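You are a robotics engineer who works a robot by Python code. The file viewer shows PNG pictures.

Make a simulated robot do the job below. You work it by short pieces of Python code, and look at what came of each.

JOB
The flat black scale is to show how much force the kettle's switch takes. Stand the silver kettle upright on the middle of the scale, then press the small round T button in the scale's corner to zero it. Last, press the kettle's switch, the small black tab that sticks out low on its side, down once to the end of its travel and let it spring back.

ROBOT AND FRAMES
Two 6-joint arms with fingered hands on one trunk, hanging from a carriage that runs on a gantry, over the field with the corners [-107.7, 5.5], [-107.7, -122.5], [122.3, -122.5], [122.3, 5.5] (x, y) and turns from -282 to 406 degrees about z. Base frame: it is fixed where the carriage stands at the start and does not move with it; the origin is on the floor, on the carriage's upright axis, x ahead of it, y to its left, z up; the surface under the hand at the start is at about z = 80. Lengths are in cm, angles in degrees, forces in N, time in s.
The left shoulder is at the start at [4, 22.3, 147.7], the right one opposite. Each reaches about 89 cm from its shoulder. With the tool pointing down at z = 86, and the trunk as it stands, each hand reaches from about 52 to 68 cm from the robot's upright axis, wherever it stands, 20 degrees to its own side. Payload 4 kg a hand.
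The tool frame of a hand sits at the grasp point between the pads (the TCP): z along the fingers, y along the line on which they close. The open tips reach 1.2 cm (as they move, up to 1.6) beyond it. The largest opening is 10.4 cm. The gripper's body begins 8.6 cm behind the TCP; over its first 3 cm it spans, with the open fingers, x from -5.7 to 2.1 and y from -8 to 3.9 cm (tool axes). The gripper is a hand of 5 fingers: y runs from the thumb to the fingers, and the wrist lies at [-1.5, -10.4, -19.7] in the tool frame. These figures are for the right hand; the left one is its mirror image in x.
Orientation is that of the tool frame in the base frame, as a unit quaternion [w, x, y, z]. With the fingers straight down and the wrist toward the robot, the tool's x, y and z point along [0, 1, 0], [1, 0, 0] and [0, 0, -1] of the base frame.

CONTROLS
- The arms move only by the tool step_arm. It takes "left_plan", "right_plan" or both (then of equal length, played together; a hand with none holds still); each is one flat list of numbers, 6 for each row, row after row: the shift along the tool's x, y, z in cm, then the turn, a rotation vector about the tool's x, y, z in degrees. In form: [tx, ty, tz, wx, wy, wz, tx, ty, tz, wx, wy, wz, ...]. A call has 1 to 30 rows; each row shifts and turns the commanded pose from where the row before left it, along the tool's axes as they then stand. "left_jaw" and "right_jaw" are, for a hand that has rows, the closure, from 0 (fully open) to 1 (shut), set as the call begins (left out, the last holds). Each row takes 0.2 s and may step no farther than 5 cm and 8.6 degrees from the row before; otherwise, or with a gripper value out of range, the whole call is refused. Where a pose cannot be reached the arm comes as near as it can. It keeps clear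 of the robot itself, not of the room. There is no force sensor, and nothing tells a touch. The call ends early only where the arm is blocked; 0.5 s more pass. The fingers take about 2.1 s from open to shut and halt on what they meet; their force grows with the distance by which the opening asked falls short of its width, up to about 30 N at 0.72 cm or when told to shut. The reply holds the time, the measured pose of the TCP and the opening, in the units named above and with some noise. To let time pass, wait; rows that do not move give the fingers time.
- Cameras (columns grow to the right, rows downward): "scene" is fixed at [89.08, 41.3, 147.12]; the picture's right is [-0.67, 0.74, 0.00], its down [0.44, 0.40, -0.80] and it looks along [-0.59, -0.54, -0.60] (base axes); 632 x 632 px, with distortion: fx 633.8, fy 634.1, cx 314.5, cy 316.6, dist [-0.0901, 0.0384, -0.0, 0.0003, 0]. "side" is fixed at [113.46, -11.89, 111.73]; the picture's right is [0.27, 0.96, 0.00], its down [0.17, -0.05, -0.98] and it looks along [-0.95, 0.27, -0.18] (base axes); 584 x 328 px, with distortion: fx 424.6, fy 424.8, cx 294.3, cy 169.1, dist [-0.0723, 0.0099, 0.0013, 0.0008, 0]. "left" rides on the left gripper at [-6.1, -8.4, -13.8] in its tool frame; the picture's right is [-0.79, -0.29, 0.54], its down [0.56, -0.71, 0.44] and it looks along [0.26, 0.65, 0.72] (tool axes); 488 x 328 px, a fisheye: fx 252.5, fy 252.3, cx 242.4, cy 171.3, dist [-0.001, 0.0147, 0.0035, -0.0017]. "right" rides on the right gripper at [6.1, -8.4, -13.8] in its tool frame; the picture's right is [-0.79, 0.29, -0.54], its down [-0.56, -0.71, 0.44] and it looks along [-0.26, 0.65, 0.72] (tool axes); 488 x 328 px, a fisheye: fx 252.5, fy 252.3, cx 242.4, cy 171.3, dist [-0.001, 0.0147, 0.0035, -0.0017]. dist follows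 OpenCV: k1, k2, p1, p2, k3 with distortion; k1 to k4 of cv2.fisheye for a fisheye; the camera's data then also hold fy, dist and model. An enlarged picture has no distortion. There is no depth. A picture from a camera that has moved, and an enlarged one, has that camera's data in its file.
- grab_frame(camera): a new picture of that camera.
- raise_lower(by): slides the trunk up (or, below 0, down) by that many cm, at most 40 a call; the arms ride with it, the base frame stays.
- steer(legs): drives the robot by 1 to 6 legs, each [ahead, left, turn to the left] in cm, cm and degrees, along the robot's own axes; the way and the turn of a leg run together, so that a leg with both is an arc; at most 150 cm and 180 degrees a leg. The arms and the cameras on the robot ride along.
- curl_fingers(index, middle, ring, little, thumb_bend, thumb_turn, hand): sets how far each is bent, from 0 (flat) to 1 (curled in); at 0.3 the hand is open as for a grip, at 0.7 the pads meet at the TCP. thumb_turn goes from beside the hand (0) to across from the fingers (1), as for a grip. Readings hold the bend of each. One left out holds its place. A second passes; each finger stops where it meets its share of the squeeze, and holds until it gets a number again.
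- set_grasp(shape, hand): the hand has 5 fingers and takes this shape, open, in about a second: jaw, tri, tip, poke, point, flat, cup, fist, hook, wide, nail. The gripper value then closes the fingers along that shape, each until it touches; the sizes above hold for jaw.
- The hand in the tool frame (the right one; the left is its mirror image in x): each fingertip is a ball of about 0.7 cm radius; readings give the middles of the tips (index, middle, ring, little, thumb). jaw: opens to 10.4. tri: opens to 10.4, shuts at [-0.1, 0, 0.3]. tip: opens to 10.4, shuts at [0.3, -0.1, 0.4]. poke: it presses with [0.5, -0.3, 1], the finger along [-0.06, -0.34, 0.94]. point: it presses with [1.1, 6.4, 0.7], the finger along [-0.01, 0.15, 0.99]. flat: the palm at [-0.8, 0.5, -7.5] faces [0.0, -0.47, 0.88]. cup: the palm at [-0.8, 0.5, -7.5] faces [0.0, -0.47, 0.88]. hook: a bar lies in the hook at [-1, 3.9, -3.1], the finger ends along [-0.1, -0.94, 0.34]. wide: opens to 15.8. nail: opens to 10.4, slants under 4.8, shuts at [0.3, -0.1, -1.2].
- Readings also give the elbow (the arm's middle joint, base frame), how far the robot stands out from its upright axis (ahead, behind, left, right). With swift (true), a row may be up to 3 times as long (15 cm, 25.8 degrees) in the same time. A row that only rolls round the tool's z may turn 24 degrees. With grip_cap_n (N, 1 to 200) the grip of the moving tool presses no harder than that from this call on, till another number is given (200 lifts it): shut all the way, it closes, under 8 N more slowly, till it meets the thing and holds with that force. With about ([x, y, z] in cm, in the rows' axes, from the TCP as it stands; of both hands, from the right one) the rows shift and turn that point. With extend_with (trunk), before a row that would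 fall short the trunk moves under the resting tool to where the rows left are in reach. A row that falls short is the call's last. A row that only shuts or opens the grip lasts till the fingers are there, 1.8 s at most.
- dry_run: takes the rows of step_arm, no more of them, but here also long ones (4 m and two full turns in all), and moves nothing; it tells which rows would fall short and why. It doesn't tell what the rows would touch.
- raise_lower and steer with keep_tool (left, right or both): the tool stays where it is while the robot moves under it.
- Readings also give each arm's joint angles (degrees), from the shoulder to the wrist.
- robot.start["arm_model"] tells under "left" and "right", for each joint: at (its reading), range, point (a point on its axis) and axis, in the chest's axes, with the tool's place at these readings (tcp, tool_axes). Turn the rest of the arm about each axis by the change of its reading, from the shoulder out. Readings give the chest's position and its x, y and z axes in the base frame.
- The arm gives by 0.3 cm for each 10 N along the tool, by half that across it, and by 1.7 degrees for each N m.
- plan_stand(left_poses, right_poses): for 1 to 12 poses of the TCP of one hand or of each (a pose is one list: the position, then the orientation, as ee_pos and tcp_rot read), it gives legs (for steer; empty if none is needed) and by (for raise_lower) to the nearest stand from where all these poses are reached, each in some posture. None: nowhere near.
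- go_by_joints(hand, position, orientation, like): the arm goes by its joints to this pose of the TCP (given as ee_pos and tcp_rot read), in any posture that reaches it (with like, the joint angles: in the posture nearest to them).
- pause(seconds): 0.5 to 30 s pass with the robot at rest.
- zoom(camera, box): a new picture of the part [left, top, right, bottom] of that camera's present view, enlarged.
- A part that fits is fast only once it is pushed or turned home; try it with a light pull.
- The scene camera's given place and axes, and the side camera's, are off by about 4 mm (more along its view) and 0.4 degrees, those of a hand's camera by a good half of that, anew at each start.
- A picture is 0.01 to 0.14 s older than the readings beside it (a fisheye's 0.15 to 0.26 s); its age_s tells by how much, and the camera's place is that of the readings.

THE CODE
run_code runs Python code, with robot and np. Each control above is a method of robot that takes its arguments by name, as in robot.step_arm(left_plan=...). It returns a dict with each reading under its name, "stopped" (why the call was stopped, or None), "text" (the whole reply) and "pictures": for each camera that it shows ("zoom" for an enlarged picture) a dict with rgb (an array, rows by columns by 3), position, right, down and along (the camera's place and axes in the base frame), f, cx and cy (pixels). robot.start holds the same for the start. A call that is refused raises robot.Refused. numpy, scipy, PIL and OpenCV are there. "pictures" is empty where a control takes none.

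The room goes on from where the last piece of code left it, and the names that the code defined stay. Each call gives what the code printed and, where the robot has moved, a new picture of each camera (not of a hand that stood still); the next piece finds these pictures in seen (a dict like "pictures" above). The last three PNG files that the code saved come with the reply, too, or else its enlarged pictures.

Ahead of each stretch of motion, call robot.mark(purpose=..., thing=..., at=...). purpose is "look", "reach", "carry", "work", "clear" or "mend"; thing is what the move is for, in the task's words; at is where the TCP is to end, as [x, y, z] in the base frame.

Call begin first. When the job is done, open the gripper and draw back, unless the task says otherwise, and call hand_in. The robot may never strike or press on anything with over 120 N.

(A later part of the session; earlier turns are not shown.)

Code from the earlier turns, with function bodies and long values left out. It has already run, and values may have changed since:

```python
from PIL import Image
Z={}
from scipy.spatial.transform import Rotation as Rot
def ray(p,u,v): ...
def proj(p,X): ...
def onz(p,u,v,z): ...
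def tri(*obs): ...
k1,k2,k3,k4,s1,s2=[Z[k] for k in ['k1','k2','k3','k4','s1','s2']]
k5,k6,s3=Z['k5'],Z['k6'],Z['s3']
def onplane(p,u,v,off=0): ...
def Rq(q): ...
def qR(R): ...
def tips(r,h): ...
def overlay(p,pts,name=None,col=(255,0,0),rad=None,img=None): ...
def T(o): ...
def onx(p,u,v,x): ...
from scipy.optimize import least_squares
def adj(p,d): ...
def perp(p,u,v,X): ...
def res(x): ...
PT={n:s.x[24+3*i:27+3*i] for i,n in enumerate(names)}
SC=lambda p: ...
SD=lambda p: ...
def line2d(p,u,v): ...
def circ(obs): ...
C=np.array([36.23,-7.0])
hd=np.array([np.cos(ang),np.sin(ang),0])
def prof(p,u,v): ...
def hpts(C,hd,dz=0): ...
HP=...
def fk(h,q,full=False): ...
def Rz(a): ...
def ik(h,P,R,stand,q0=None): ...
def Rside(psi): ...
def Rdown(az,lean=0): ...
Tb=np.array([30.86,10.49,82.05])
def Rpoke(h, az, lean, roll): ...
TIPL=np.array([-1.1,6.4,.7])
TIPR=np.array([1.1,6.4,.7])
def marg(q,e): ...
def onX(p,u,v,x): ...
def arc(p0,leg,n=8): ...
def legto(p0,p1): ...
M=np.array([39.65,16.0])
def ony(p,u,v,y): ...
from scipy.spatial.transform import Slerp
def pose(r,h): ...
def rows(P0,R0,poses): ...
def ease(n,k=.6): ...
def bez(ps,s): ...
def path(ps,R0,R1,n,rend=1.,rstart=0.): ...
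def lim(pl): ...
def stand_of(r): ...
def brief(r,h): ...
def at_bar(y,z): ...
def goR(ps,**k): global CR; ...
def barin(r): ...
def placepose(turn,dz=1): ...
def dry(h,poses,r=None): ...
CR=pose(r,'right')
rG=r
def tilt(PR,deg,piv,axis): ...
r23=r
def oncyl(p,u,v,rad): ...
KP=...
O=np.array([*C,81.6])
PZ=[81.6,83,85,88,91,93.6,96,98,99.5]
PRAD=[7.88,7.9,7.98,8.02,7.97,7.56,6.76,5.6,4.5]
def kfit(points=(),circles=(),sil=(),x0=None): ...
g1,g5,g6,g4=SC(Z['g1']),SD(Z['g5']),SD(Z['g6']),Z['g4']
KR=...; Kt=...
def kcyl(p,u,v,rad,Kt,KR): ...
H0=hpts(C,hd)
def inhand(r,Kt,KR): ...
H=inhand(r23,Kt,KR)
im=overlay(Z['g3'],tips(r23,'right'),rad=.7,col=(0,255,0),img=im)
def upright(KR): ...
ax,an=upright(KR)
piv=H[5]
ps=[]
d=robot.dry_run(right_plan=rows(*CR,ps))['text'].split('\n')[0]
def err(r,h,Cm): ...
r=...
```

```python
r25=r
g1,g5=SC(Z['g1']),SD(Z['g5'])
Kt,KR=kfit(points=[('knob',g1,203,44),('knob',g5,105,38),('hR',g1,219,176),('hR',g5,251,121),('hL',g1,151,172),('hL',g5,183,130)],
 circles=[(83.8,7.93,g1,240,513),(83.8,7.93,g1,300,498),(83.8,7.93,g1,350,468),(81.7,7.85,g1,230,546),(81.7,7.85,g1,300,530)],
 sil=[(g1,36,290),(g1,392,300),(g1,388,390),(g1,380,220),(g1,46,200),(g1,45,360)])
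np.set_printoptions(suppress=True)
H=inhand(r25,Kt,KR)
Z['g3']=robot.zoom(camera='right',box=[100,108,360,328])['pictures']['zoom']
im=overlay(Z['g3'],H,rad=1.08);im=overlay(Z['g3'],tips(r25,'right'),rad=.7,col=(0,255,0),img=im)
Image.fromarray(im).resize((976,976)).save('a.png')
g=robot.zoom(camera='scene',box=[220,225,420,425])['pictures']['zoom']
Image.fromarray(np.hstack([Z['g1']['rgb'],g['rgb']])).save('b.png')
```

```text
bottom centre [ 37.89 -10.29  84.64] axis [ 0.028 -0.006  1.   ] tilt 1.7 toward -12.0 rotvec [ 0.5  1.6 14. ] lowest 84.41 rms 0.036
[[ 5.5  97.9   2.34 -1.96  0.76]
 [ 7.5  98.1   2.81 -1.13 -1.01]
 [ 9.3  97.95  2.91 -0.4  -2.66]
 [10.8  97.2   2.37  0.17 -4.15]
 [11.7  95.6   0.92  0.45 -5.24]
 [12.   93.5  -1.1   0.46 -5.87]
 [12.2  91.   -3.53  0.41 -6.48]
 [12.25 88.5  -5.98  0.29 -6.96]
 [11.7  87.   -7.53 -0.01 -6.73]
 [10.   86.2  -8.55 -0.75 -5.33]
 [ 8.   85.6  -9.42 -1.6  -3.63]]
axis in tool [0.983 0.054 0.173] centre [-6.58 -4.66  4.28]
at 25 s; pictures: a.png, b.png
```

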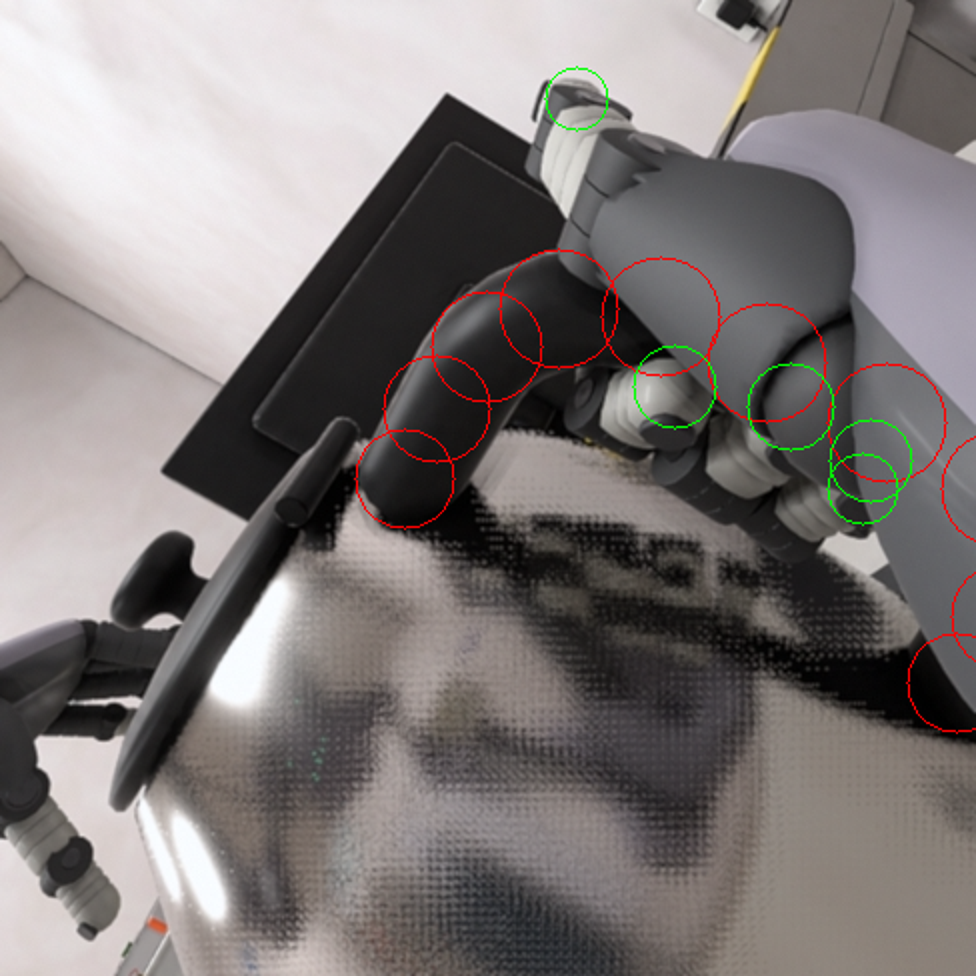

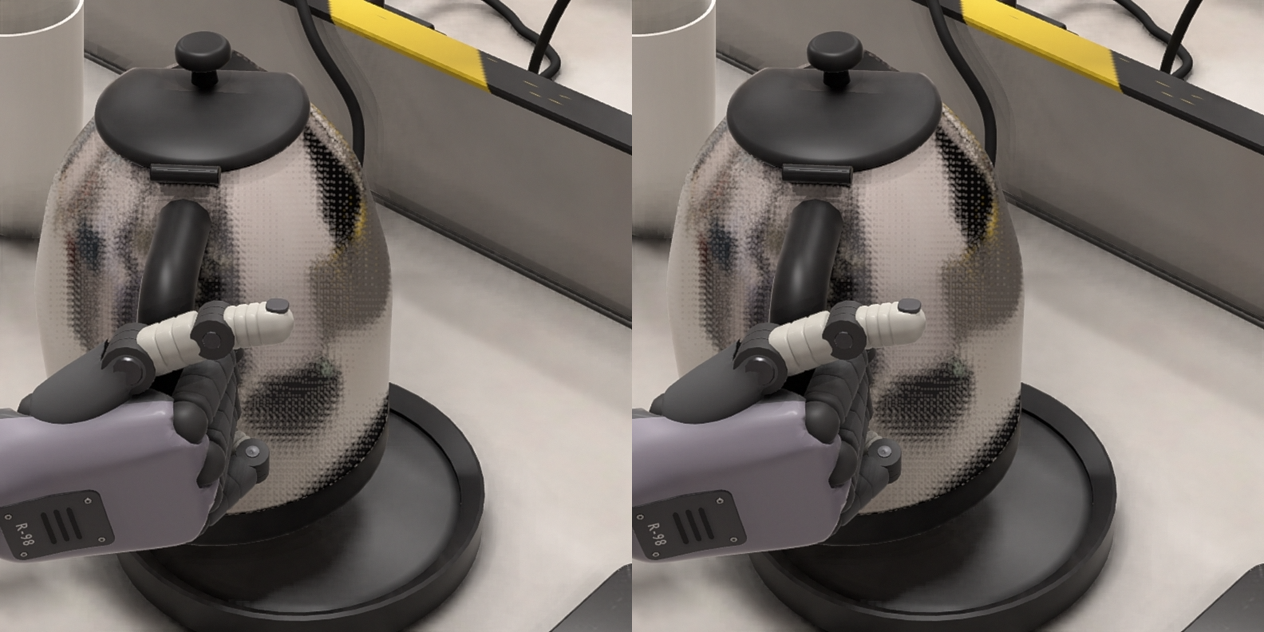

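```python
def handfor(Cm,Kt,KR,Kt2,KR2):
    Q=KR2@KR.T;return Kt2+Q@(Cm[0]-Kt),Q@Cm[1]
q25=r25['right_joint angles'];out=[]
for yaw in (0,8):
  Pp3,Rp3=handfor(CR,Kt,KR,np.array([*M,81.7]),Rz(yaw))
  tb=np.array([*M,84.3])+11.3*np.array([np.cos(np.radians(-37.7+yaw)),np.sin(np.radians(-37.7+yaw)),0])
  for hdg in (118,122,126):
    for x in (70,73):
      for y in (-32,-28,-24):
        stand=(x,y,hdg,147.6);txt=''
        for n,P,R in [('over',Pp3+[0,0,3],Rp3),('place',Pp3,Rp3),('out',Pp3+Rp3@[0,4.5,-2],Rp3)]:
            q,e,_=ik('right',P,R,stand,q25);txt+=f' {n} a{q[1]:.0f} e{q[3]:.0f} r{q[4]:.0f} !{e:.1f}'
        R=Rpoke('left',90,12,12);q,e,_=ik('left',Tb-[0,0,.5]-R@TIPL,R,stand,[25,-5,0,45,40,-30,-50]);txt+=f' | T a{q[1]:.0f} e{q[3]:.0f} !{e:.1f}'
        R=Rpoke('right',178,8,10);q,e,_=ik('right',tb+[0,0,4]-R@TIPR,R,stand);txt+=f' | tab a{q[1]:.0f} e{q[3]:.0f} !{e:.1f}'
        print(yaw,stand[:3],txt,'Lx',(x+Rz(hdg)[0,:2]@[60,38]).round(0))
```

```text
0 (70, -32, 118)  over a-2 e33 r151 !0.0 place a-2 e16 r154 !1.3 out a1 e16 r152 !2.2 | T a4 e59 !0.0 | tab a-9 e81 !0.0 Lx 8.0
0 (70, -28, 118)  over a-5 e47 r148 !0.0 place a-4 e16 r155 !0.2 out a-0 e16 r154 !1.0 | T a6 e68 !0.0 | tab a-13 e87 !0.0 Lx 8.0
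0 (70, -24, 118)  over a-7 e56 r145 !0.0 place a-6 e36 r152 !0.0 out a-2 e22 r154 !0.0 | T a9 e74 !0.0 | tab a-17 e92 !0.0 Lx 8.0
0 (73, -32, 118)  over a-5 e16 r154 !0.3 place a-4 e16 r154 !2.0 out a-1 e17 r152 !2.9 | T a6 e54 !0.0 | tab a-12 e76 !0.0 Lx 11.0
0 (73, -28, 118)  over a-7 e37 r150 !0.0 place a-6 e16 r155 !1.0 out a-3 e16 r153 !1.7 | T a9 e63 !0.0 | tab a-16 e83 !0.0 Lx 11.0
0 (73, -24, 118)  over a-9 e48 r147 !0.0 place a-8 e16 r156 !0.1 out a-4 e16 r155 !0.7 | T a12 e70 !0.0 | tab a-20 e88 !0.0 Lx 11.0
0 (70, -32, 122)  over a0 e40 r154 !0.0 place a0 e15 r158 !0.7 out a4 e16 r156 !1.6 | T a1 e54 !0.0 | tab a-6 e85 !0.0 Lx 6.0
0 (70, -28, 122)  over a-2 e51 r152 !0.0 place a-2 e27 r158 !0.0 out a2 e15 r158 !0.5 | T a3 e64 !0.0 | tab a-9 e90 !0.0 Lx 6.0
0 (70, -24, 122)  over a-4 e58 r151 !0.0 place a-4 e41 r156 !0.0 out a0 e33 r157 !0.0 | T a6 e71 !0.0 | tab a-13 e95 !0.0 Lx 6.0
0 (73, -32, 122)  over a-2 e27 r157 !0.0 place a-2 e15 r158 !1.5 out a2 e16 r156 !2.3 | T a3 e47 !0.0 | tab a-9 e81 !0.0 Lx 9.0
0 (73, -28, 122)  over a-4 e43 r154 !0.0 place a-4 e15 r159 !0.5 out a-0 e15 r158 !1.1 | T a6 e58 !0.0 | tab a-12 e86 !0.0 Lx 9.0
0 (73, -24, 122)  over a-7 e52 r152 !0.0 place a-6 e29 r158 !0.0 out a-2 e15 r159 !0.1 | T a8 e66 !0.0 | tab a-17 e91 !0.0 Lx 9.0
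0 (70, -32, 126)  over a3 e45 r159 !0.0 place a3 e14 r162 !0.2 out a6 e14 r161 !1.1 | T a-2 e48 !0.0 | tab a-2 e88 !0.0 Lx 4.0
0 (70, -28, 126)  over a1 e54 r158 !0.0 place a1 e35 r162 !0.0 out a4 e18 r162 !0.0 | T a-0 e59 !0.0 | tab a-6 e94 !0.0 Lx 4.0
0 (70, -24, 126)  over a-2 e60 r157 !0.0 place a-2 e45 r161 !0.0 out a2 e39 r161 !0.0 | T a2 e67 !0.0 | tab a-10 e98 !0.0 Lx 4.0
0 (73, -32, 126)  over a0 e36 r160 !0.0 place a1 e14 r162 !0.9 out a4 e15 r161 !1.7 | T a0 e39 !0.0 | tab a-5 e84 !0.0 Lx 7.0
0 (73, -28, 126)  over a-2 e48 r159 !0.0 place a-1 e14 r164 !0.0 out a2 e14 r162 !0.6 | T a3 e53 !0.0 | tab a-9 e90 !0.0 Lx 7.0
0 (73, -24, 126)  over a-4 e55 r157 !0.0 place a-4 e36 r162 !0.0 out a0 e28 r162 !0.0 | T a5 e62 !0.0 | tab a-14 e94 !0.0 Lx 7.0
8 (70, -32, 118)  over a-1 e18 r144 !0.3 place a-1 e18 r143 !2.0 out a2 e18 r141 !3.3 | T a4 e59 !0.0 | tab a-7 e80 !0.0 Lx 8.0
8 (70, -28, 118)  over a-3 e41 r139 !0.0 place a-2 e18 r145 !0.9 out a0 e18 r143 !2.0 | T a6 e68 !0.0 | tab a-10 e86 !0.0 Lx 8.0
8 (70, -24, 118)  over a-5 e53 r136 !0.0 place a-4 e27 r144 !0.0 out a-1 e18 r145 !0.8 | T a9 e74 !0.0 | tab a-14 e92 !0.0 Lx 8.0
8 (73, -32, 118)  over a-3 e18 r143 !1.1 place a-3 e18 r143 !2.8 out a-0 e19 r140 !4.0 | T a6 e54 !0.0 | tab a-10 e76 !0.0 Lx 11.0
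8 (73, -28, 118)  over a-5 e25 r143 !0.0 place a-5 e18 r145 !1.6 out a-2 e18 r143 !2.7 | T a9 e63 !0.0 | tab a-14 e82 !0.0 Lx 11.0
8 (73, -24, 118)  over a-7 e45 r138 !0.0 place a-6 e18 r146 !0.6 out a-3 e18 r144 !1.5 | T a12 e70 !0.0 | tab a-18 e88 !0.0 Lx 11.0
8 (70, -32, 122)  over a2 e29 r146 !0.0 place a2 e17 r148 !1.4 out a5 e17 r146 !2.7 | T a1 e54 !0.0 | tab a-3 e84 !0.0 Lx 6.0
8 (70, -28, 122)  over a-0 e47 r143 !0.0 place a0 e17 r150 !0.3 out a3 e17 r148 !1.4 | T a3 e64 !0.0 | tab a-7 e90 !0.0 Lx 6.0
8 (70, -24, 122)  over a-2 e56 r141 !0.0 place a-2 e36 r147 !0.0 out a2 e17 r149 !0.3 | T a6 e71 !0.0 | tab a-11 e95 !0.0 Lx 6.0
8 (73, -32, 122)  over a-0 e17 r148 !0.5 place a-0 e17 r148 !2.2 out a3 e18 r145 !3.4 | T a3 e47 !0.0 | tab a-7 e80 !0.0 Lx 9.0
8 (73, -28, 122)  over a-2 e37 r145 !0.0 place a-2 e17 r149 !1.1 out a1 e17 r147 !2.1 | T a6 e58 !0.0 | tab a-10 e86 !0.0 Lx 9.0
8 (73, -24, 122)  over a-5 e49 r142 !0.0 place a-4 e17 r150 !0.1 out a-1 e17 r149 !1.0 | T a8 e66 !0.0 | tab a-14 e91 !0.0 Lx 9.0
8 (70, -32, 126)  over a5 e38 r150 !0.0 place a4 e16 r152 !0.9 out a8 e16 r150 !2.1 | T a-2 e48 !0.0 | tab a0 e87 !0.0 Lx 4.0
8 (70, -28, 126)  over a3 e51 r148 !0.0 place a3 e25 r153 !0.0 out a6 e16 r152 !0.9 | T a-0 e59 !0.0 | tab a-3 e93 !0.0 Lx 4.0
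8 (70, -24, 126)  over a0 e59 r146 !0.0 place a0 e42 r151 !0.0 out a4 e27 r153 !0.0 | T a2 e67 !0.0 | tab a-8 e98 !0.0 Lx 4.0
8 (73, -32, 126)  over a2 e24 r151 !0.0 place a2 e16 r152 !1.6 out a6 e17 r150 !2.8 | T a0 e39 !0.0 | tab a-3 e84 !0.0 Lx 7.0
8 (73, -28, 126)  over a0 e44 r148 !0.0 place a0 e16 r154 !0.6 out a4 e16 r152 !1.5 | T a3 e53 !0.0 | tab a-7 e89 !0.0 Lx 7.0
8 (73, -24, 126)  over a-2 e53 r147 !0.0 place a-2 e31 r152 !0.0 out a2 e16 r154 !0.5 | T a5 e62 !0.0 | tab a-11 e94 !0.0 Lx 7.0
at 25 s; pictures: none, as the robot has not moved
```

```python
Pp3,Rp3=handfor(CR,Kt,KR,np.array([*M,81.7]),Rz(6))
robot.mark(purpose='carry',thing='silver kettle',at=[float(v) for v in Pp3])
S=stand_of(r25);L=legto(S[:3],(72.5,-28,125));print(L)
P25,R25=pose(r25,'right');dC=(R25.T@(CR[0]-P25),R25.T@CR[1]);Kin=(R25.T@(Kt-P25),R25.T@KR)
r=robot.steer(legs=[L]);brief(r,'right');print(r['robot x, y, heading'],r['left_ee_pos'])
P,R=pose(r,'right');CR=(P+R@dC[0],R@dC[1]);Kt,KR=P+R@Kin[0],R@Kin[1];print(Kt,np.degrees(Rot.from_matrix(KR).as_rotvec()))
def kmodel(Kt,KR):
    th=np.radians(np.arange(0,360,6));X=[KP[n] for n in KP]
    for z,rad in((83.8,7.93),(81.7,7.85)): X+=list(np.stack([C[0]+rad*np.cos(th),C[1]+rad*np.sin(th),z+0*th],1))
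    return (np.array(X)-O)@KR.T+Kt
Z['g1']=robot.zoom(camera='scene',box=[270,260,490,480])['pictures']['zoom']
Z['g5']=robot.zoom(camera='side',box=[180,120,400,290])['pictures']['zoom']
Image.fromarray(overlay(SC(Z['g1']),kmodel(Kt,KR))).save('a.png');Image.fromarray(overlay(SD(Z['g5']),kmodel(Kt,KR))).resize((1168,654)).save('b.png')
```

```text
[7.969463275133785, -6.309592323397881, -5.949309634340552]
t 27.0 stopped None pos [46.23, 8.18, 98.48] rot [0.776, 0.057, -0.627, 0.022] open 0.24 
bend [1.0, 1.0, 1.0, 0.9, 0.81, 0.14] tips [[0.6, -1.22, -5.81], [-1.02, -1.13, -6.68], [-2.62, -1.2, -6.88], [-4.29, -0.34, -5.52], [3.87, 5.36, -4.34]] 
q [-5.7, -6.9, 0.0, 64.7, 143.7, -46.9, -61.0] chest [72.7, -28.0, 147.76]
[72.44, -27.75, 124.7] [15.92, -2.24, 102.64]
[40.89570518  3.33300807 84.66323555] [0.32888194 1.94777797 7.97366615]
at 27 s; pictures: scene, right, left, side, a.png, b.png
```

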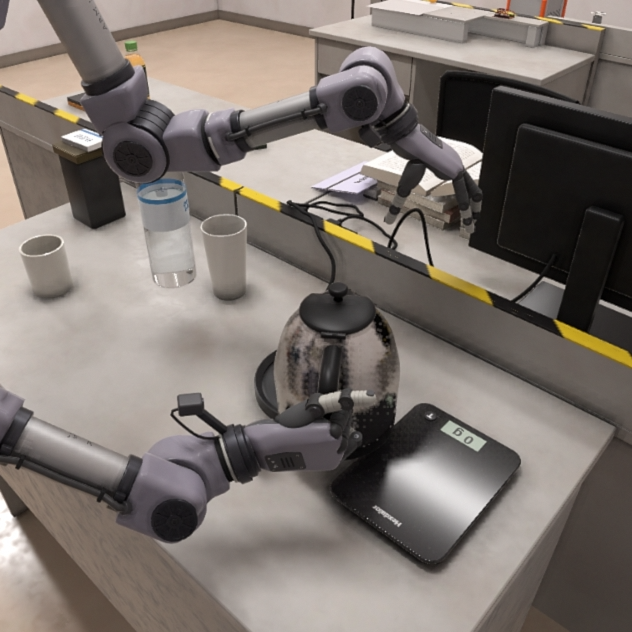

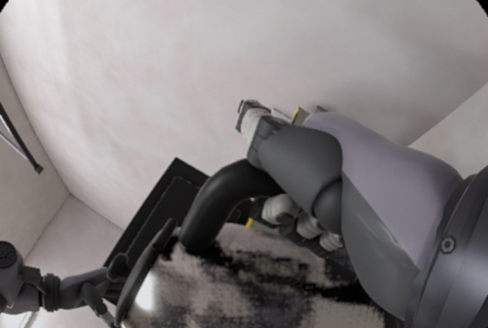

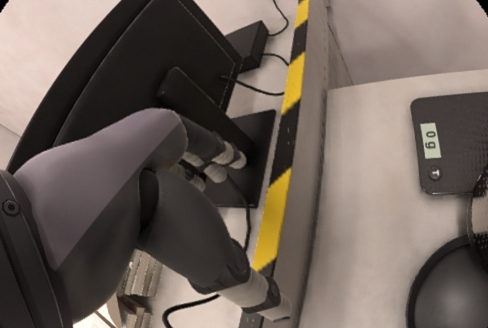

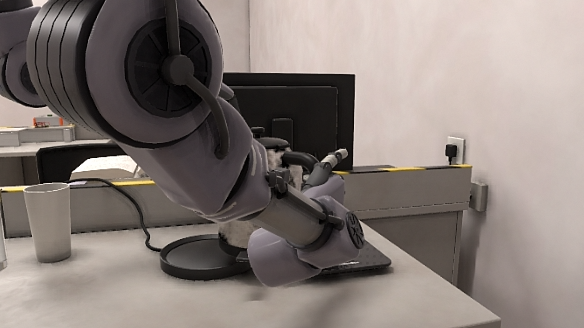

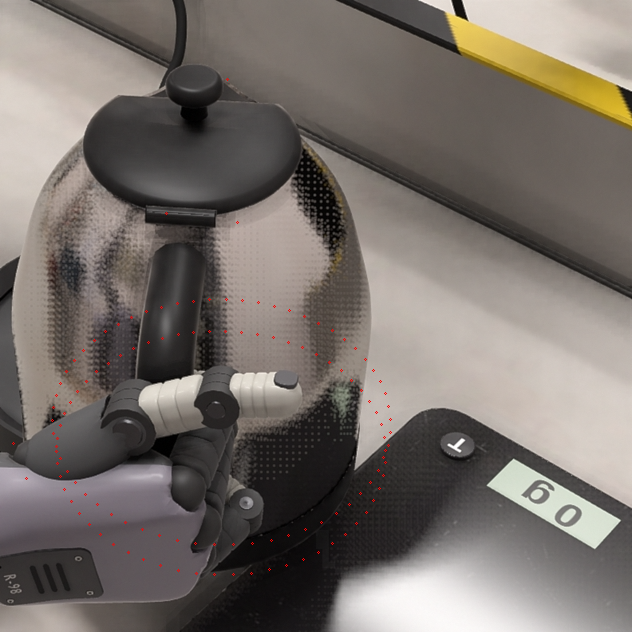

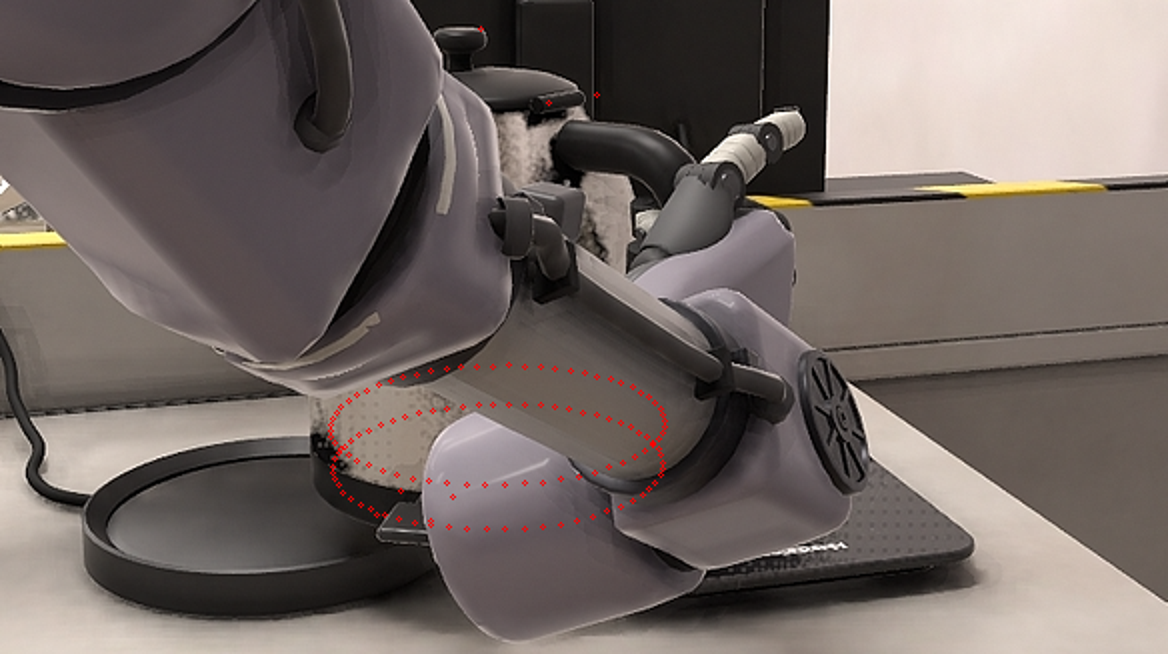

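```python
r27=r
g1,g5=SC(Z['g1']),SD(Z['g5'])
Kt,KR=kfit(points=[('knob',g1,194,80),('knob',g5,230,15),('hR',g1,214,219),('hR',g5,291,48.5),('hL',g1,147,213),('hL',g5,268,52)],
 circles=[(83.8,7.93,g5,180,241),(81.7,7.85,g5,180,259),(83.8,7.93,g1,300,516)],
 sil=[(g1,12,320),(g1,371,310),(g1,364,400),(g1,357,230),(g1,24,230),(g1,20,400),(g5,155,210)],x0=np.r_[Kt,0,2,12])
H=inhand(r27,Kt,KR)
for yaw in (6,10):
    Pp3,Rp3=handfor(CR,Kt,KR,np.array([*M,84.4]),Rz(yaw))
    print(yaw,Pp3.round(1),ik('right',Pp3,Rp3,stand_of(r27),q25)[:2],ik('right',Pp3-[0,0,1],Rp3,stand_of(r27),q25)[:2])
```

```text
bottom centre [41.88  2.36 84.62] axis [ 0.024 -0.006  1.   ] tilt 1.4 toward -14.0 rotvec [ 0.5  1.3 13. ] lowest 84.43 rms 0.062
[[ 5.5  97.9   2.5  -2.62  0.3 ]
 [ 7.5  98.1   2.97 -1.64 -1.39]
 [ 9.3  97.95  3.07 -0.77 -2.97]
 [10.8  97.2   2.54 -0.08 -4.4 ]
 [11.7  95.6   1.09  0.28 -5.47]
 [12.   93.5  -0.93  0.32 -6.11]
 [12.2  91.   -3.36  0.28 -6.75]
 [12.25 88.5  -5.81  0.18 -7.25]
 [11.7  87.   -7.35 -0.17 -7.05]
 [10.   86.2  -8.37 -1.04 -5.73]
 [ 8.   85.6  -9.23 -2.05 -4.12]]
axis in tool [0.982 0.052 0.184] centre [-6.39 -5.74  3.52]
6 [44.3 21.4 98.3] (array([ 15.8,  -1.8,   0. ,  36.5, 158. , -50.2, -69.8]), 0.0) (array([ 20.6,  -1.7,   0. ,  25.3, 159.9, -56.3, -72.7]), 0.0)
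10 [43.9 21.8 98.3] (array([ 18.9,  -0.9,   0. ,  32.9, 153.5, -52.3, -65.6]), 0.0) (array([ 26.5,  -0.8,   0. ,  15.5, 156.3, -60.9, -70.4]), 0.1)
at 27 s; pictures: none, as the robot has not moved
```

```python
Pp3,Rp3=handfor(CR,Kt,KR,np.array([*M,84.5]),Rz(7))
robot.mark(purpose='carry',thing='silver kettle',at=[float(v) for v in Pp3-[0,0,2.7]])
P27,R27=pose(r27,'right');Kin=(R27.T@(Kt-P27),R27.T@KR)
sl=Slerp([0,1],Rot.from_matrix([CR[1],Rp3]))
ps=[(CR[0]+(Pp3-CR[0])*s,sl(s).as_matrix()) for s in ease(10,.9)]
d=robot.dry_run(right_plan=rows(*CR,ps))['text'].split('\n')[0];print(d)
if 'every row' in d:
    r=goR(ps);brief(r,'right');err(r,'right',CR)
    P,R=pose(r,'right');Kt,KR=P+R@Kin[0],R@Kin[1];print(Kt,np.degrees(Rot.from_matrix(KR).as_rotvec()))
    Z['g1']=robot.zoom(camera='scene',box=[330,315,560,545])['pictures']['zoom']
    Z['g5']=robot.zoom(camera='side',box=[250,120,410,290])['pictures']['zoom']
    Z['g4']=robot.zoom(camera='left',box=[390,60,488,220])['pictures']['zoom']
    Image.fromarray(overlay(SC(Z['g1']),kmodel(Kt,KR))).save('a.png');Image.fromarray(overlay(SD(Z['g5']),kmodel(Kt,KR))).resize((1168,654)).save('b.png');Image.fromarray(overlay(Z['g4'],kmodel(Kt,KR))).resize((976,976)).save('c.png')
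```

```text
every row is in reach
t 30.1 stopped None pos [44.49, 21.67, 98.68] rot [0.768, 0.023, -0.64, -0.016] open 0.22 
bend [1.0, 1.0, 1.0, 0.9, 0.81, 0.14] tips [[0.6, -1.22, -5.81], [-1.02, -1.13, -6.68], [-2.62, -1.2, -6.88], [-4.29, -0.34, -5.52], [3.87, 5.36, -4.34]] 
q [14.2, -1.4, 0.0, 41.2, 155.4, -47.6, -67.2] chest [72.7, -27.98, 147.76]
err [0.3  0.15 0.25] [ 0.35 -0.63  0.07]
[39.94020695 16.25940855 84.71807961] [ 0.18088971 -0.25372778  7.09340483]
at 30 s; pictures: scene, right, side, a.png, b.png, c.png
```

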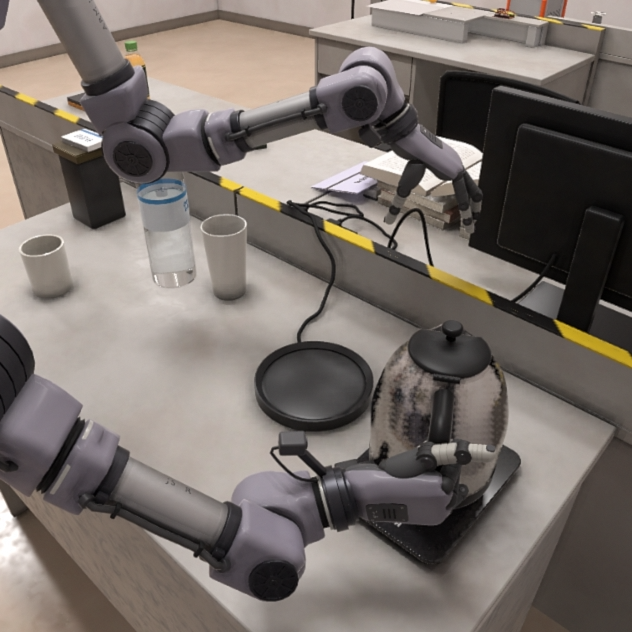

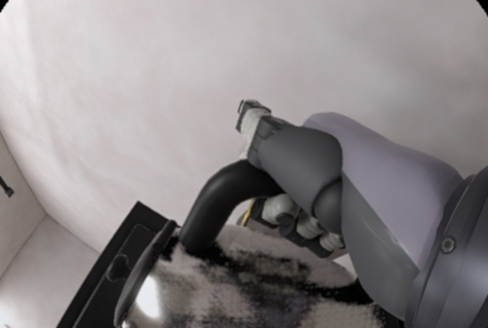

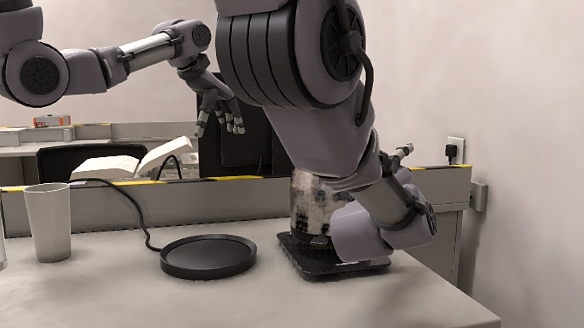

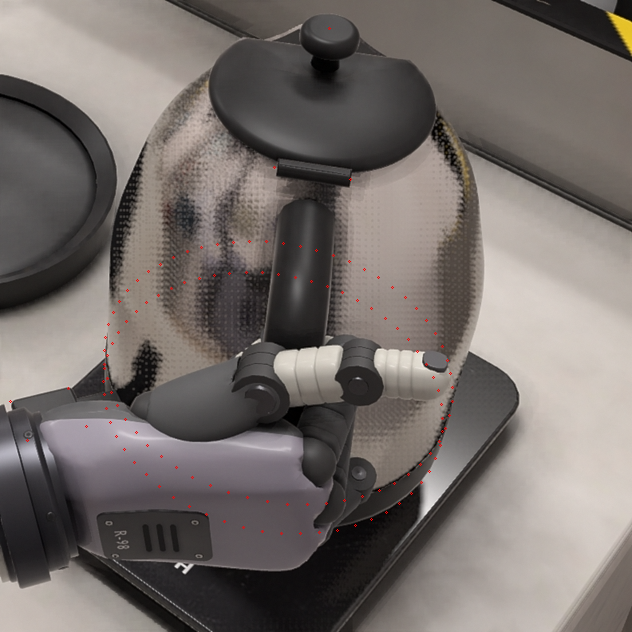

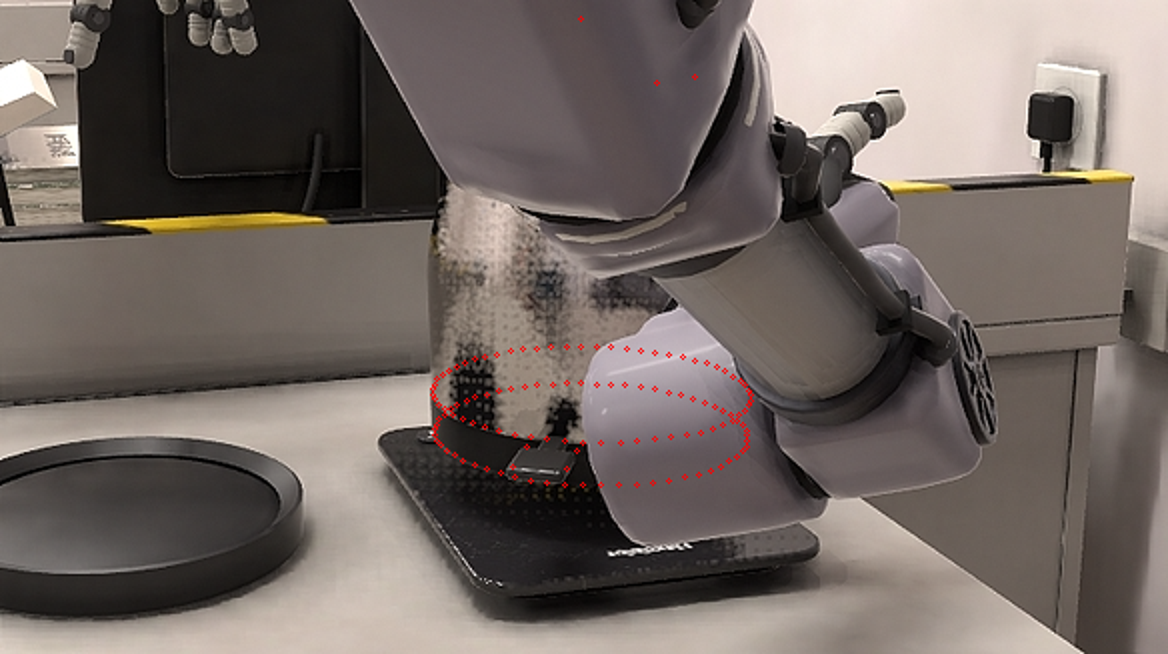

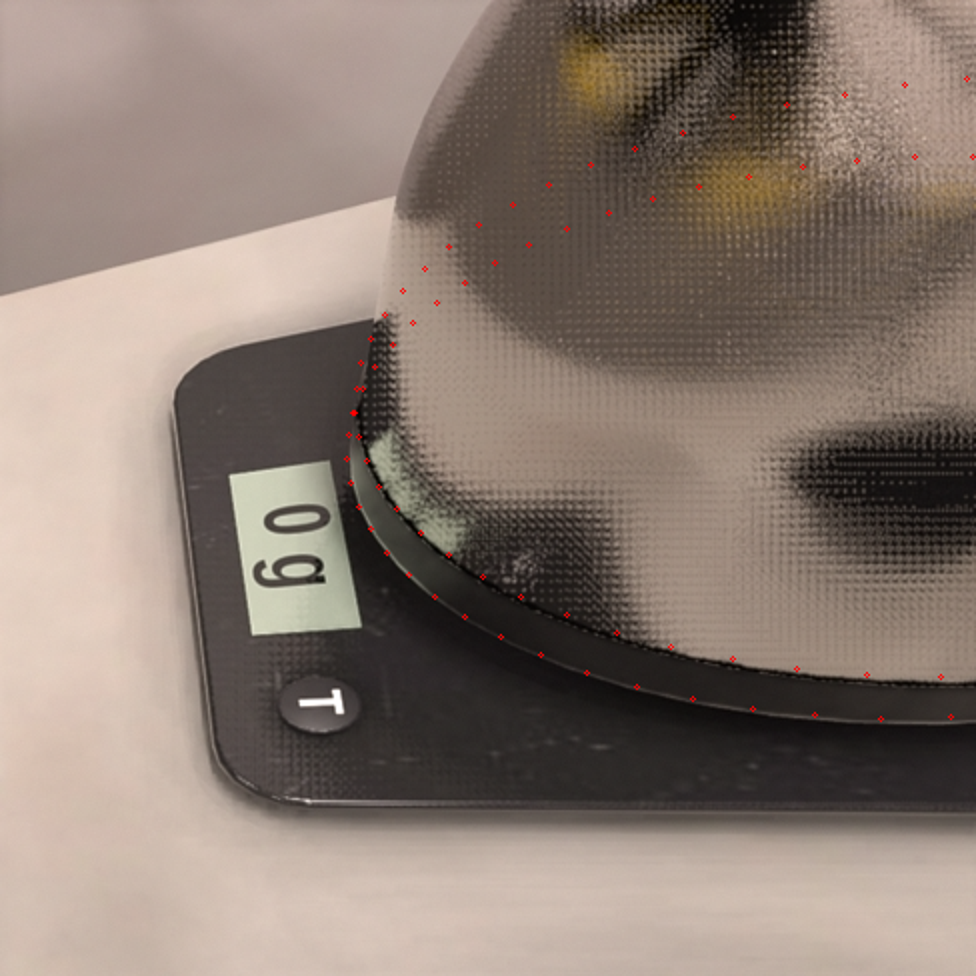

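```python
r30=r
r=robot.raise_lower(by=-2.5);brief(r,'right')
dz=r['chest position'][2]-r30['chest position'][2];print(dz)
CR=(CR[0]+[0,0,dz],CR[1])
P,R=pose(r,'right');Kt,KR=P+R@Kin[0],R@Kin[1];print(Kt)
mv=np.array([M[0]-Kt[0],M[1]-Kt[1],81.71-Kt[2]-.15]);print(mv)
ps=[(CR[0]+mv*[a,a,b],CR[1]) for a,b in((.5,.15),(1,.4),(1,.7),(1,1))]
r=goR(ps);brief(r,'right');err(r,'right',CR)
P,R=pose(r,'right');Kt,KR=P+R@Kin[0],R@Kin[1];print(Kt,np.degrees(Rot.from_matrix(KR).as_rotvec()))
Z['g1']=robot.zoom(camera='scene',box=[330,315,560,545])['pictures']['zoom']
Z['g5']=robot.zoom(camera='side',box=[265,200,405,290])['pictures']['zoom']
Z['g4']=robot.zoom(camera='left',box=[390,60,488,220])['pictures']['zoom']
Image.fromarray(overlay(SC(Z['g1']),kmodel(Kt,KR))).save('a.png');Image.fromarray(overlay(SD(Z['g5']),kmodel(Kt,KR))).resize((1168,654)).save('b.png');Image.fromarray(overlay(Z['g4'],kmodel(Kt,KR))).resize((976,976)).save('c.png')
```

```text
t 31.1 stopped None pos [44.41, 21.66, 96.06] rot [0.763, 0.024, -0.646, -0.016] open 0.22 
bend [1.0, 1.0, 1.0, 0.9, 0.81, 0.14] tips [[0.6, -1.22, -5.81], [-1.02, -1.13, -6.68], [-2.62, -1.2, -6.88], [-4.29, -0.34, -5.52], [3.87, 5.36, -4.34]] 
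q [13.9, -1.3, 0.0, 42.0, 154.4, -46.7, -66.9] chest [72.7, -28.02, 145.29]
-2.469999999999999
[40.08379975 16.26769603 82.02015004]
[-0.43379975 -0.26769603 -0.46015004]
t 32.1 stopped None pos [43.96, 21.38, 95.75] rot [0.768, 0.021, -0.64, -0.015] open 0.22 
bend [1.0, 1.0, 1.0, 0.9, 0.81, 0.14] tips [[0.6, -1.22, -5.81], [-1.03, -1.06, -6.83], [-2.54, -1.12, -7.01], [-4.29, -0.34, -5.52], [3.87, 5.36, -4.34]] 
q [15.9, -1.9, 0.0, 37.1, 156.4, -49.6, -69.0] chest [72.7, -28.0, 145.3]
err [0.21 0.12 0.25] [ 0.1  -0.62  0.01]
[39.40438757 15.91336815 81.81182691] [-0.06817088 -0.23735438  7.03527392]
at 32 s; pictures: scene, right, left, side, a.png, b.png, c.png
```

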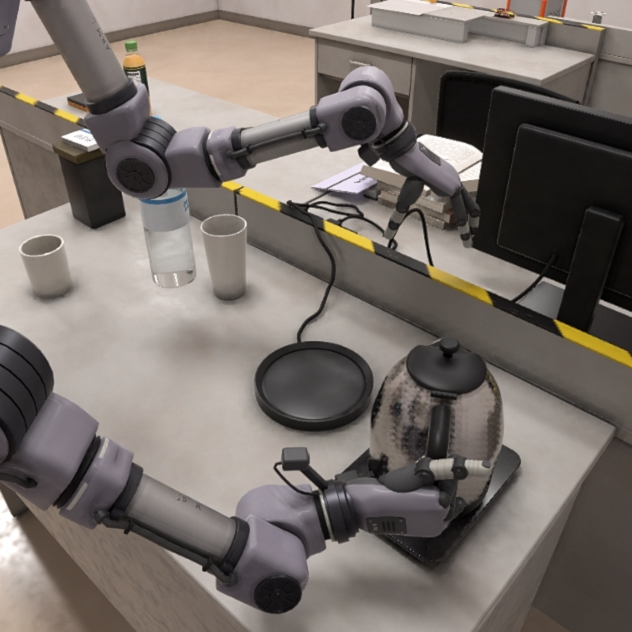

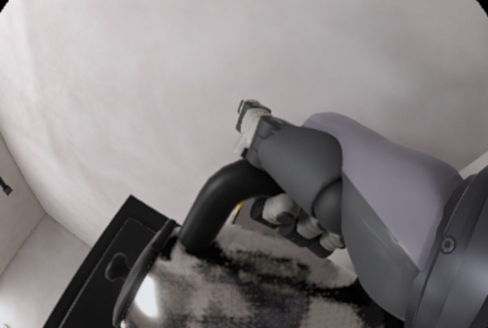

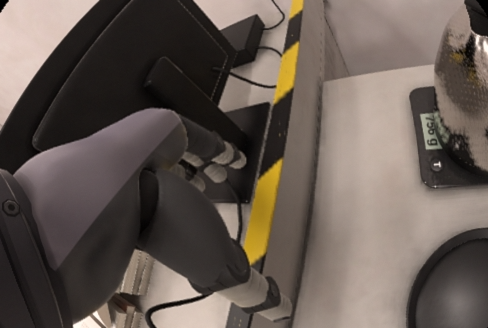

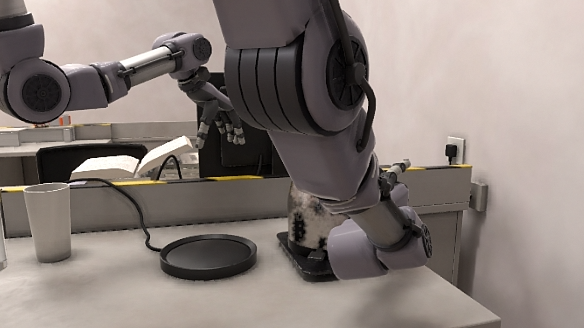

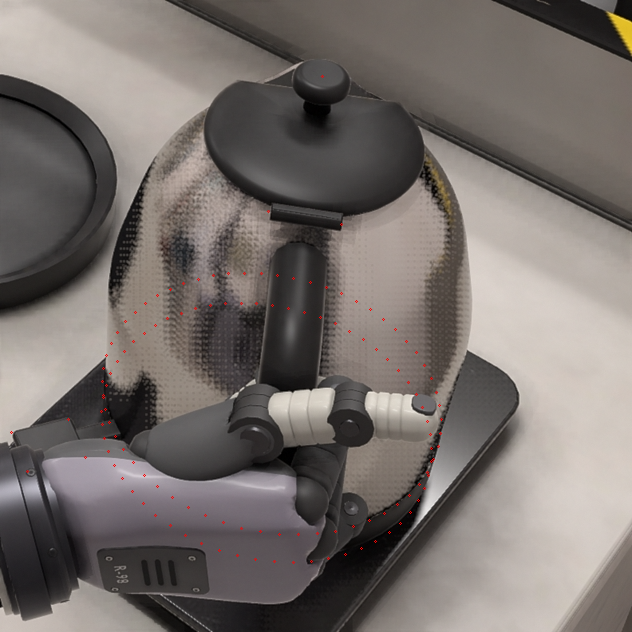

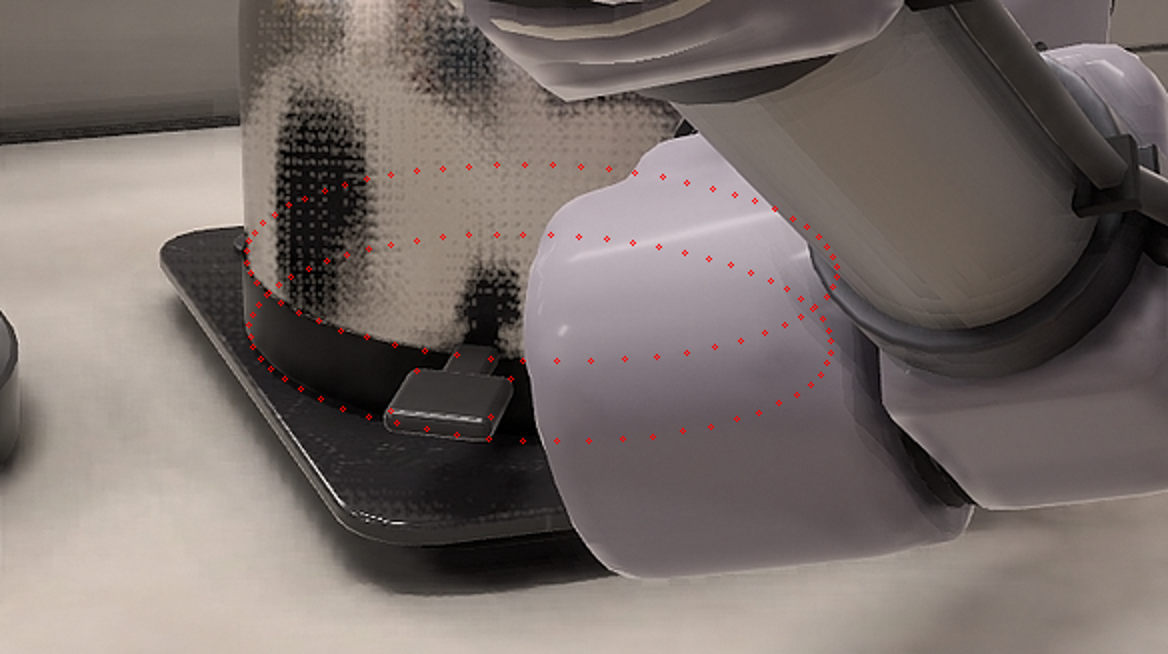

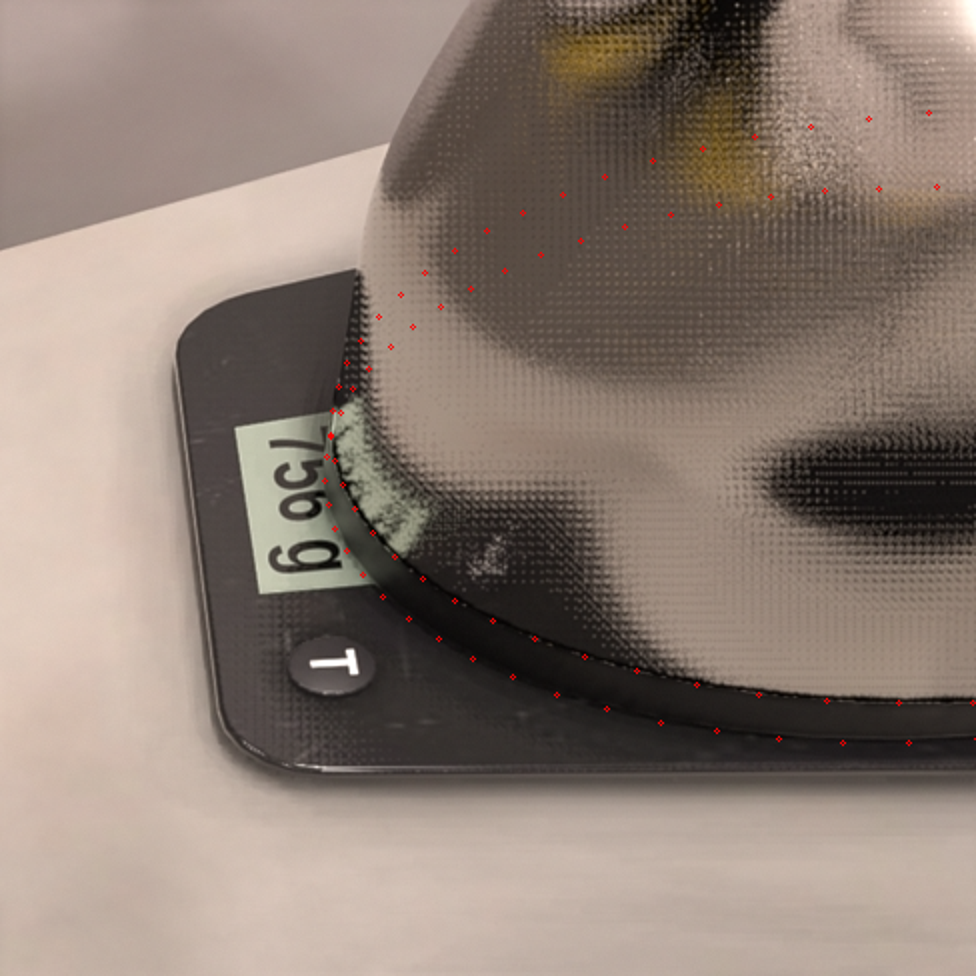

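```python
r32=r;Kt32,KR32=Kt.copy(),KR.copy()
robot.mark(purpose='clear',thing='silver kettle',at=[float(v) for v in CR[0]+CR[1]@[0,3,-9]])
ps=[(CR[0]+[0,0,-.45*s],CR[1]) for s in (0.1,.35,.7,1,1,1,1,1,1)]
d=robot.dry_run(right_plan=rows(*CR,ps))['text'].split('\n')[0];print(d)
r=goR(ps,right_jaw=0);brief(r,'right');err(r,'right',CR)
S=stand_of(r)
PKL=np.array([-.5,-.3,1.]);PKR=np.array([.5,-.3,1.])
tb=((PT['A']+PT['B']+PT['C']+PT['D'])/4-O)@KR.T+Kt;print('tab',tb)
for az,le,ro in [(100,20,0),(90,20,0),(100,15,5),(110,20,5),(100,25,5),(90,15,0)]:
    R=Rpoke('left',az,le,ro);a=ik('left',Tb-[0,0,.5]-R@PKL,R,S,[25,-5,0,45,40,-30,-50]);b=ik('left',Tb+[0,0,6]-R@PKL,R,S,a[0]);print('T',az,le,ro,a[0],a[1],'wrist',a[2][5].round(0),'above',b[0])
for az,le,ro in [(170,20,0),(180,20,0),(180,15,5),(190,20,0),(170,20,8)]:
    R=Rpoke('right',az,le,ro);a=ik('right',tb-[0,0,1.5]-R@PKR,R,S);b=ik('right',tb+[0,0,4]-R@PKR,R,S,a[0]);print('tab',az,le,ro,a[0],a[1],'wrist',a[2][5].round(0),'above',b[0])
Z['g1']=robot.zoom(camera='scene',box=[330,315,560,545])['pictures']['zoom']
Z['g4']=robot.zoom(camera='left',box=[400,90,488,200])['pictures']['zoom']
```

```text
every row is in reach
t 34.7 stopped None pos [43.99, 21.58, 95.49] rot [0.768, 0.023, -0.64, -0.017] open 3.96 
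bend [0.59, 0.53, 0.58, 0.68, 0.74, 0.14] tips [[0.92, 3.26, -1.55], [-0.96, 3.77, -1.08], [-2.88, 3.15, -1.5], [-4.85, 2.19, -2.99], [4.99, 4.75, -4.07]] 
q [17.7, -1.7, 0.0, 32.8, 157.2, -52.0, -70.1] chest [72.74, -27.89, 145.36]
err [0.24 0.32 0.44] [ 0.42 -0.62 -0.02]
tab [48.99374391 10.2156846  84.36055887]
T 100 20 0 [  9.9  -6.5   0.   65.7  36.5 -27.5 -52.2] 0.0 wrist [32. -6. 98.] above [  5.9  -8.6   0.   81.5  24.7 -37.7 -40.9]
T 90 20 0 [ 13.1  -2.9   0.   63.2  48.9 -36.1 -65.6] 0.0 wrist [29. -6. 98.] above [  8.7  -4.6   0.   80.1  37.1 -45.  -52.3]
T 100 15 5 [ 12.8  -5.9   0.   63.5  32.9 -33.6 -44.2] 0.0 wrist [30. -5. 99.] above [  9.   -7.6   0.   79.7  23.8 -44.4 -34.8]
T 110 20 5 [  8.7  -8.6   0.   65.   26.2 -21.2 -35.1] 0.0 wrist [33. -6. 97.] above [  4.6 -10.8   0.   80.8  15.5 -32.3 -25.8]
T 100 25 5 [  9.8  -3.1   0.   64.8  55.1 -27.3 -62.4] 0.0 wrist [31. -8. 96.] above [  5.1  -5.3   0.   81.4  38.2 -35.3 -45.4]
T 90 15 0 [ 14.4  -4.6   0.   62.7  38.5 -38.4 -57.8] 0.0 wrist [29. -5. 99.] above [ 10.5  -6.2   0.   79.1  29.5 -48.8 -47.5]
tab 170 20 0 [ -2.8 -14.8   0.   82.6  38.1 -45.9 -69.9] 0.0 wrist [66.  9. 99.] above [ -5.5 -18.2   0.   94.6  30.6 -54.1 -63.8]
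tab 180 20 0 [  1.1 -11.8   0.   79.6  43.7 -54.3 -76.3] 0.0 wrist [66. 12. 99.] above [ -1.6 -14.5   0.   92.1  37.1 -62.  -69.2]
tab 180 15 5 [  4.2 -12.5   0.   77.4  37.7 -58.6 -68.4] 0.0 wrist [ 64.  14. 100.] above [  1.6 -15.1   0.   89.8  32.2 -67.  -62.2]
tab 190 20 0 [  5.7  -9.5   0.   75.   47.8 -62.2 -82.6] 0.0 wrist [65. 15. 99.] above [  2.7 -11.7   0.   88.2  42.4 -69.7 -74.7]
tab 170 20 8 [ -0.1 -11.9   0.   80.   43.1 -49.8 -64.5] 0.0 wrist [66. 11. 98.] above [ -2.9 -14.8   0.   92.5  36.  -57.6 -57.3]
at 35 s; pictures: scene, right, side, 096_zoom.png, 097_zoom.png
```

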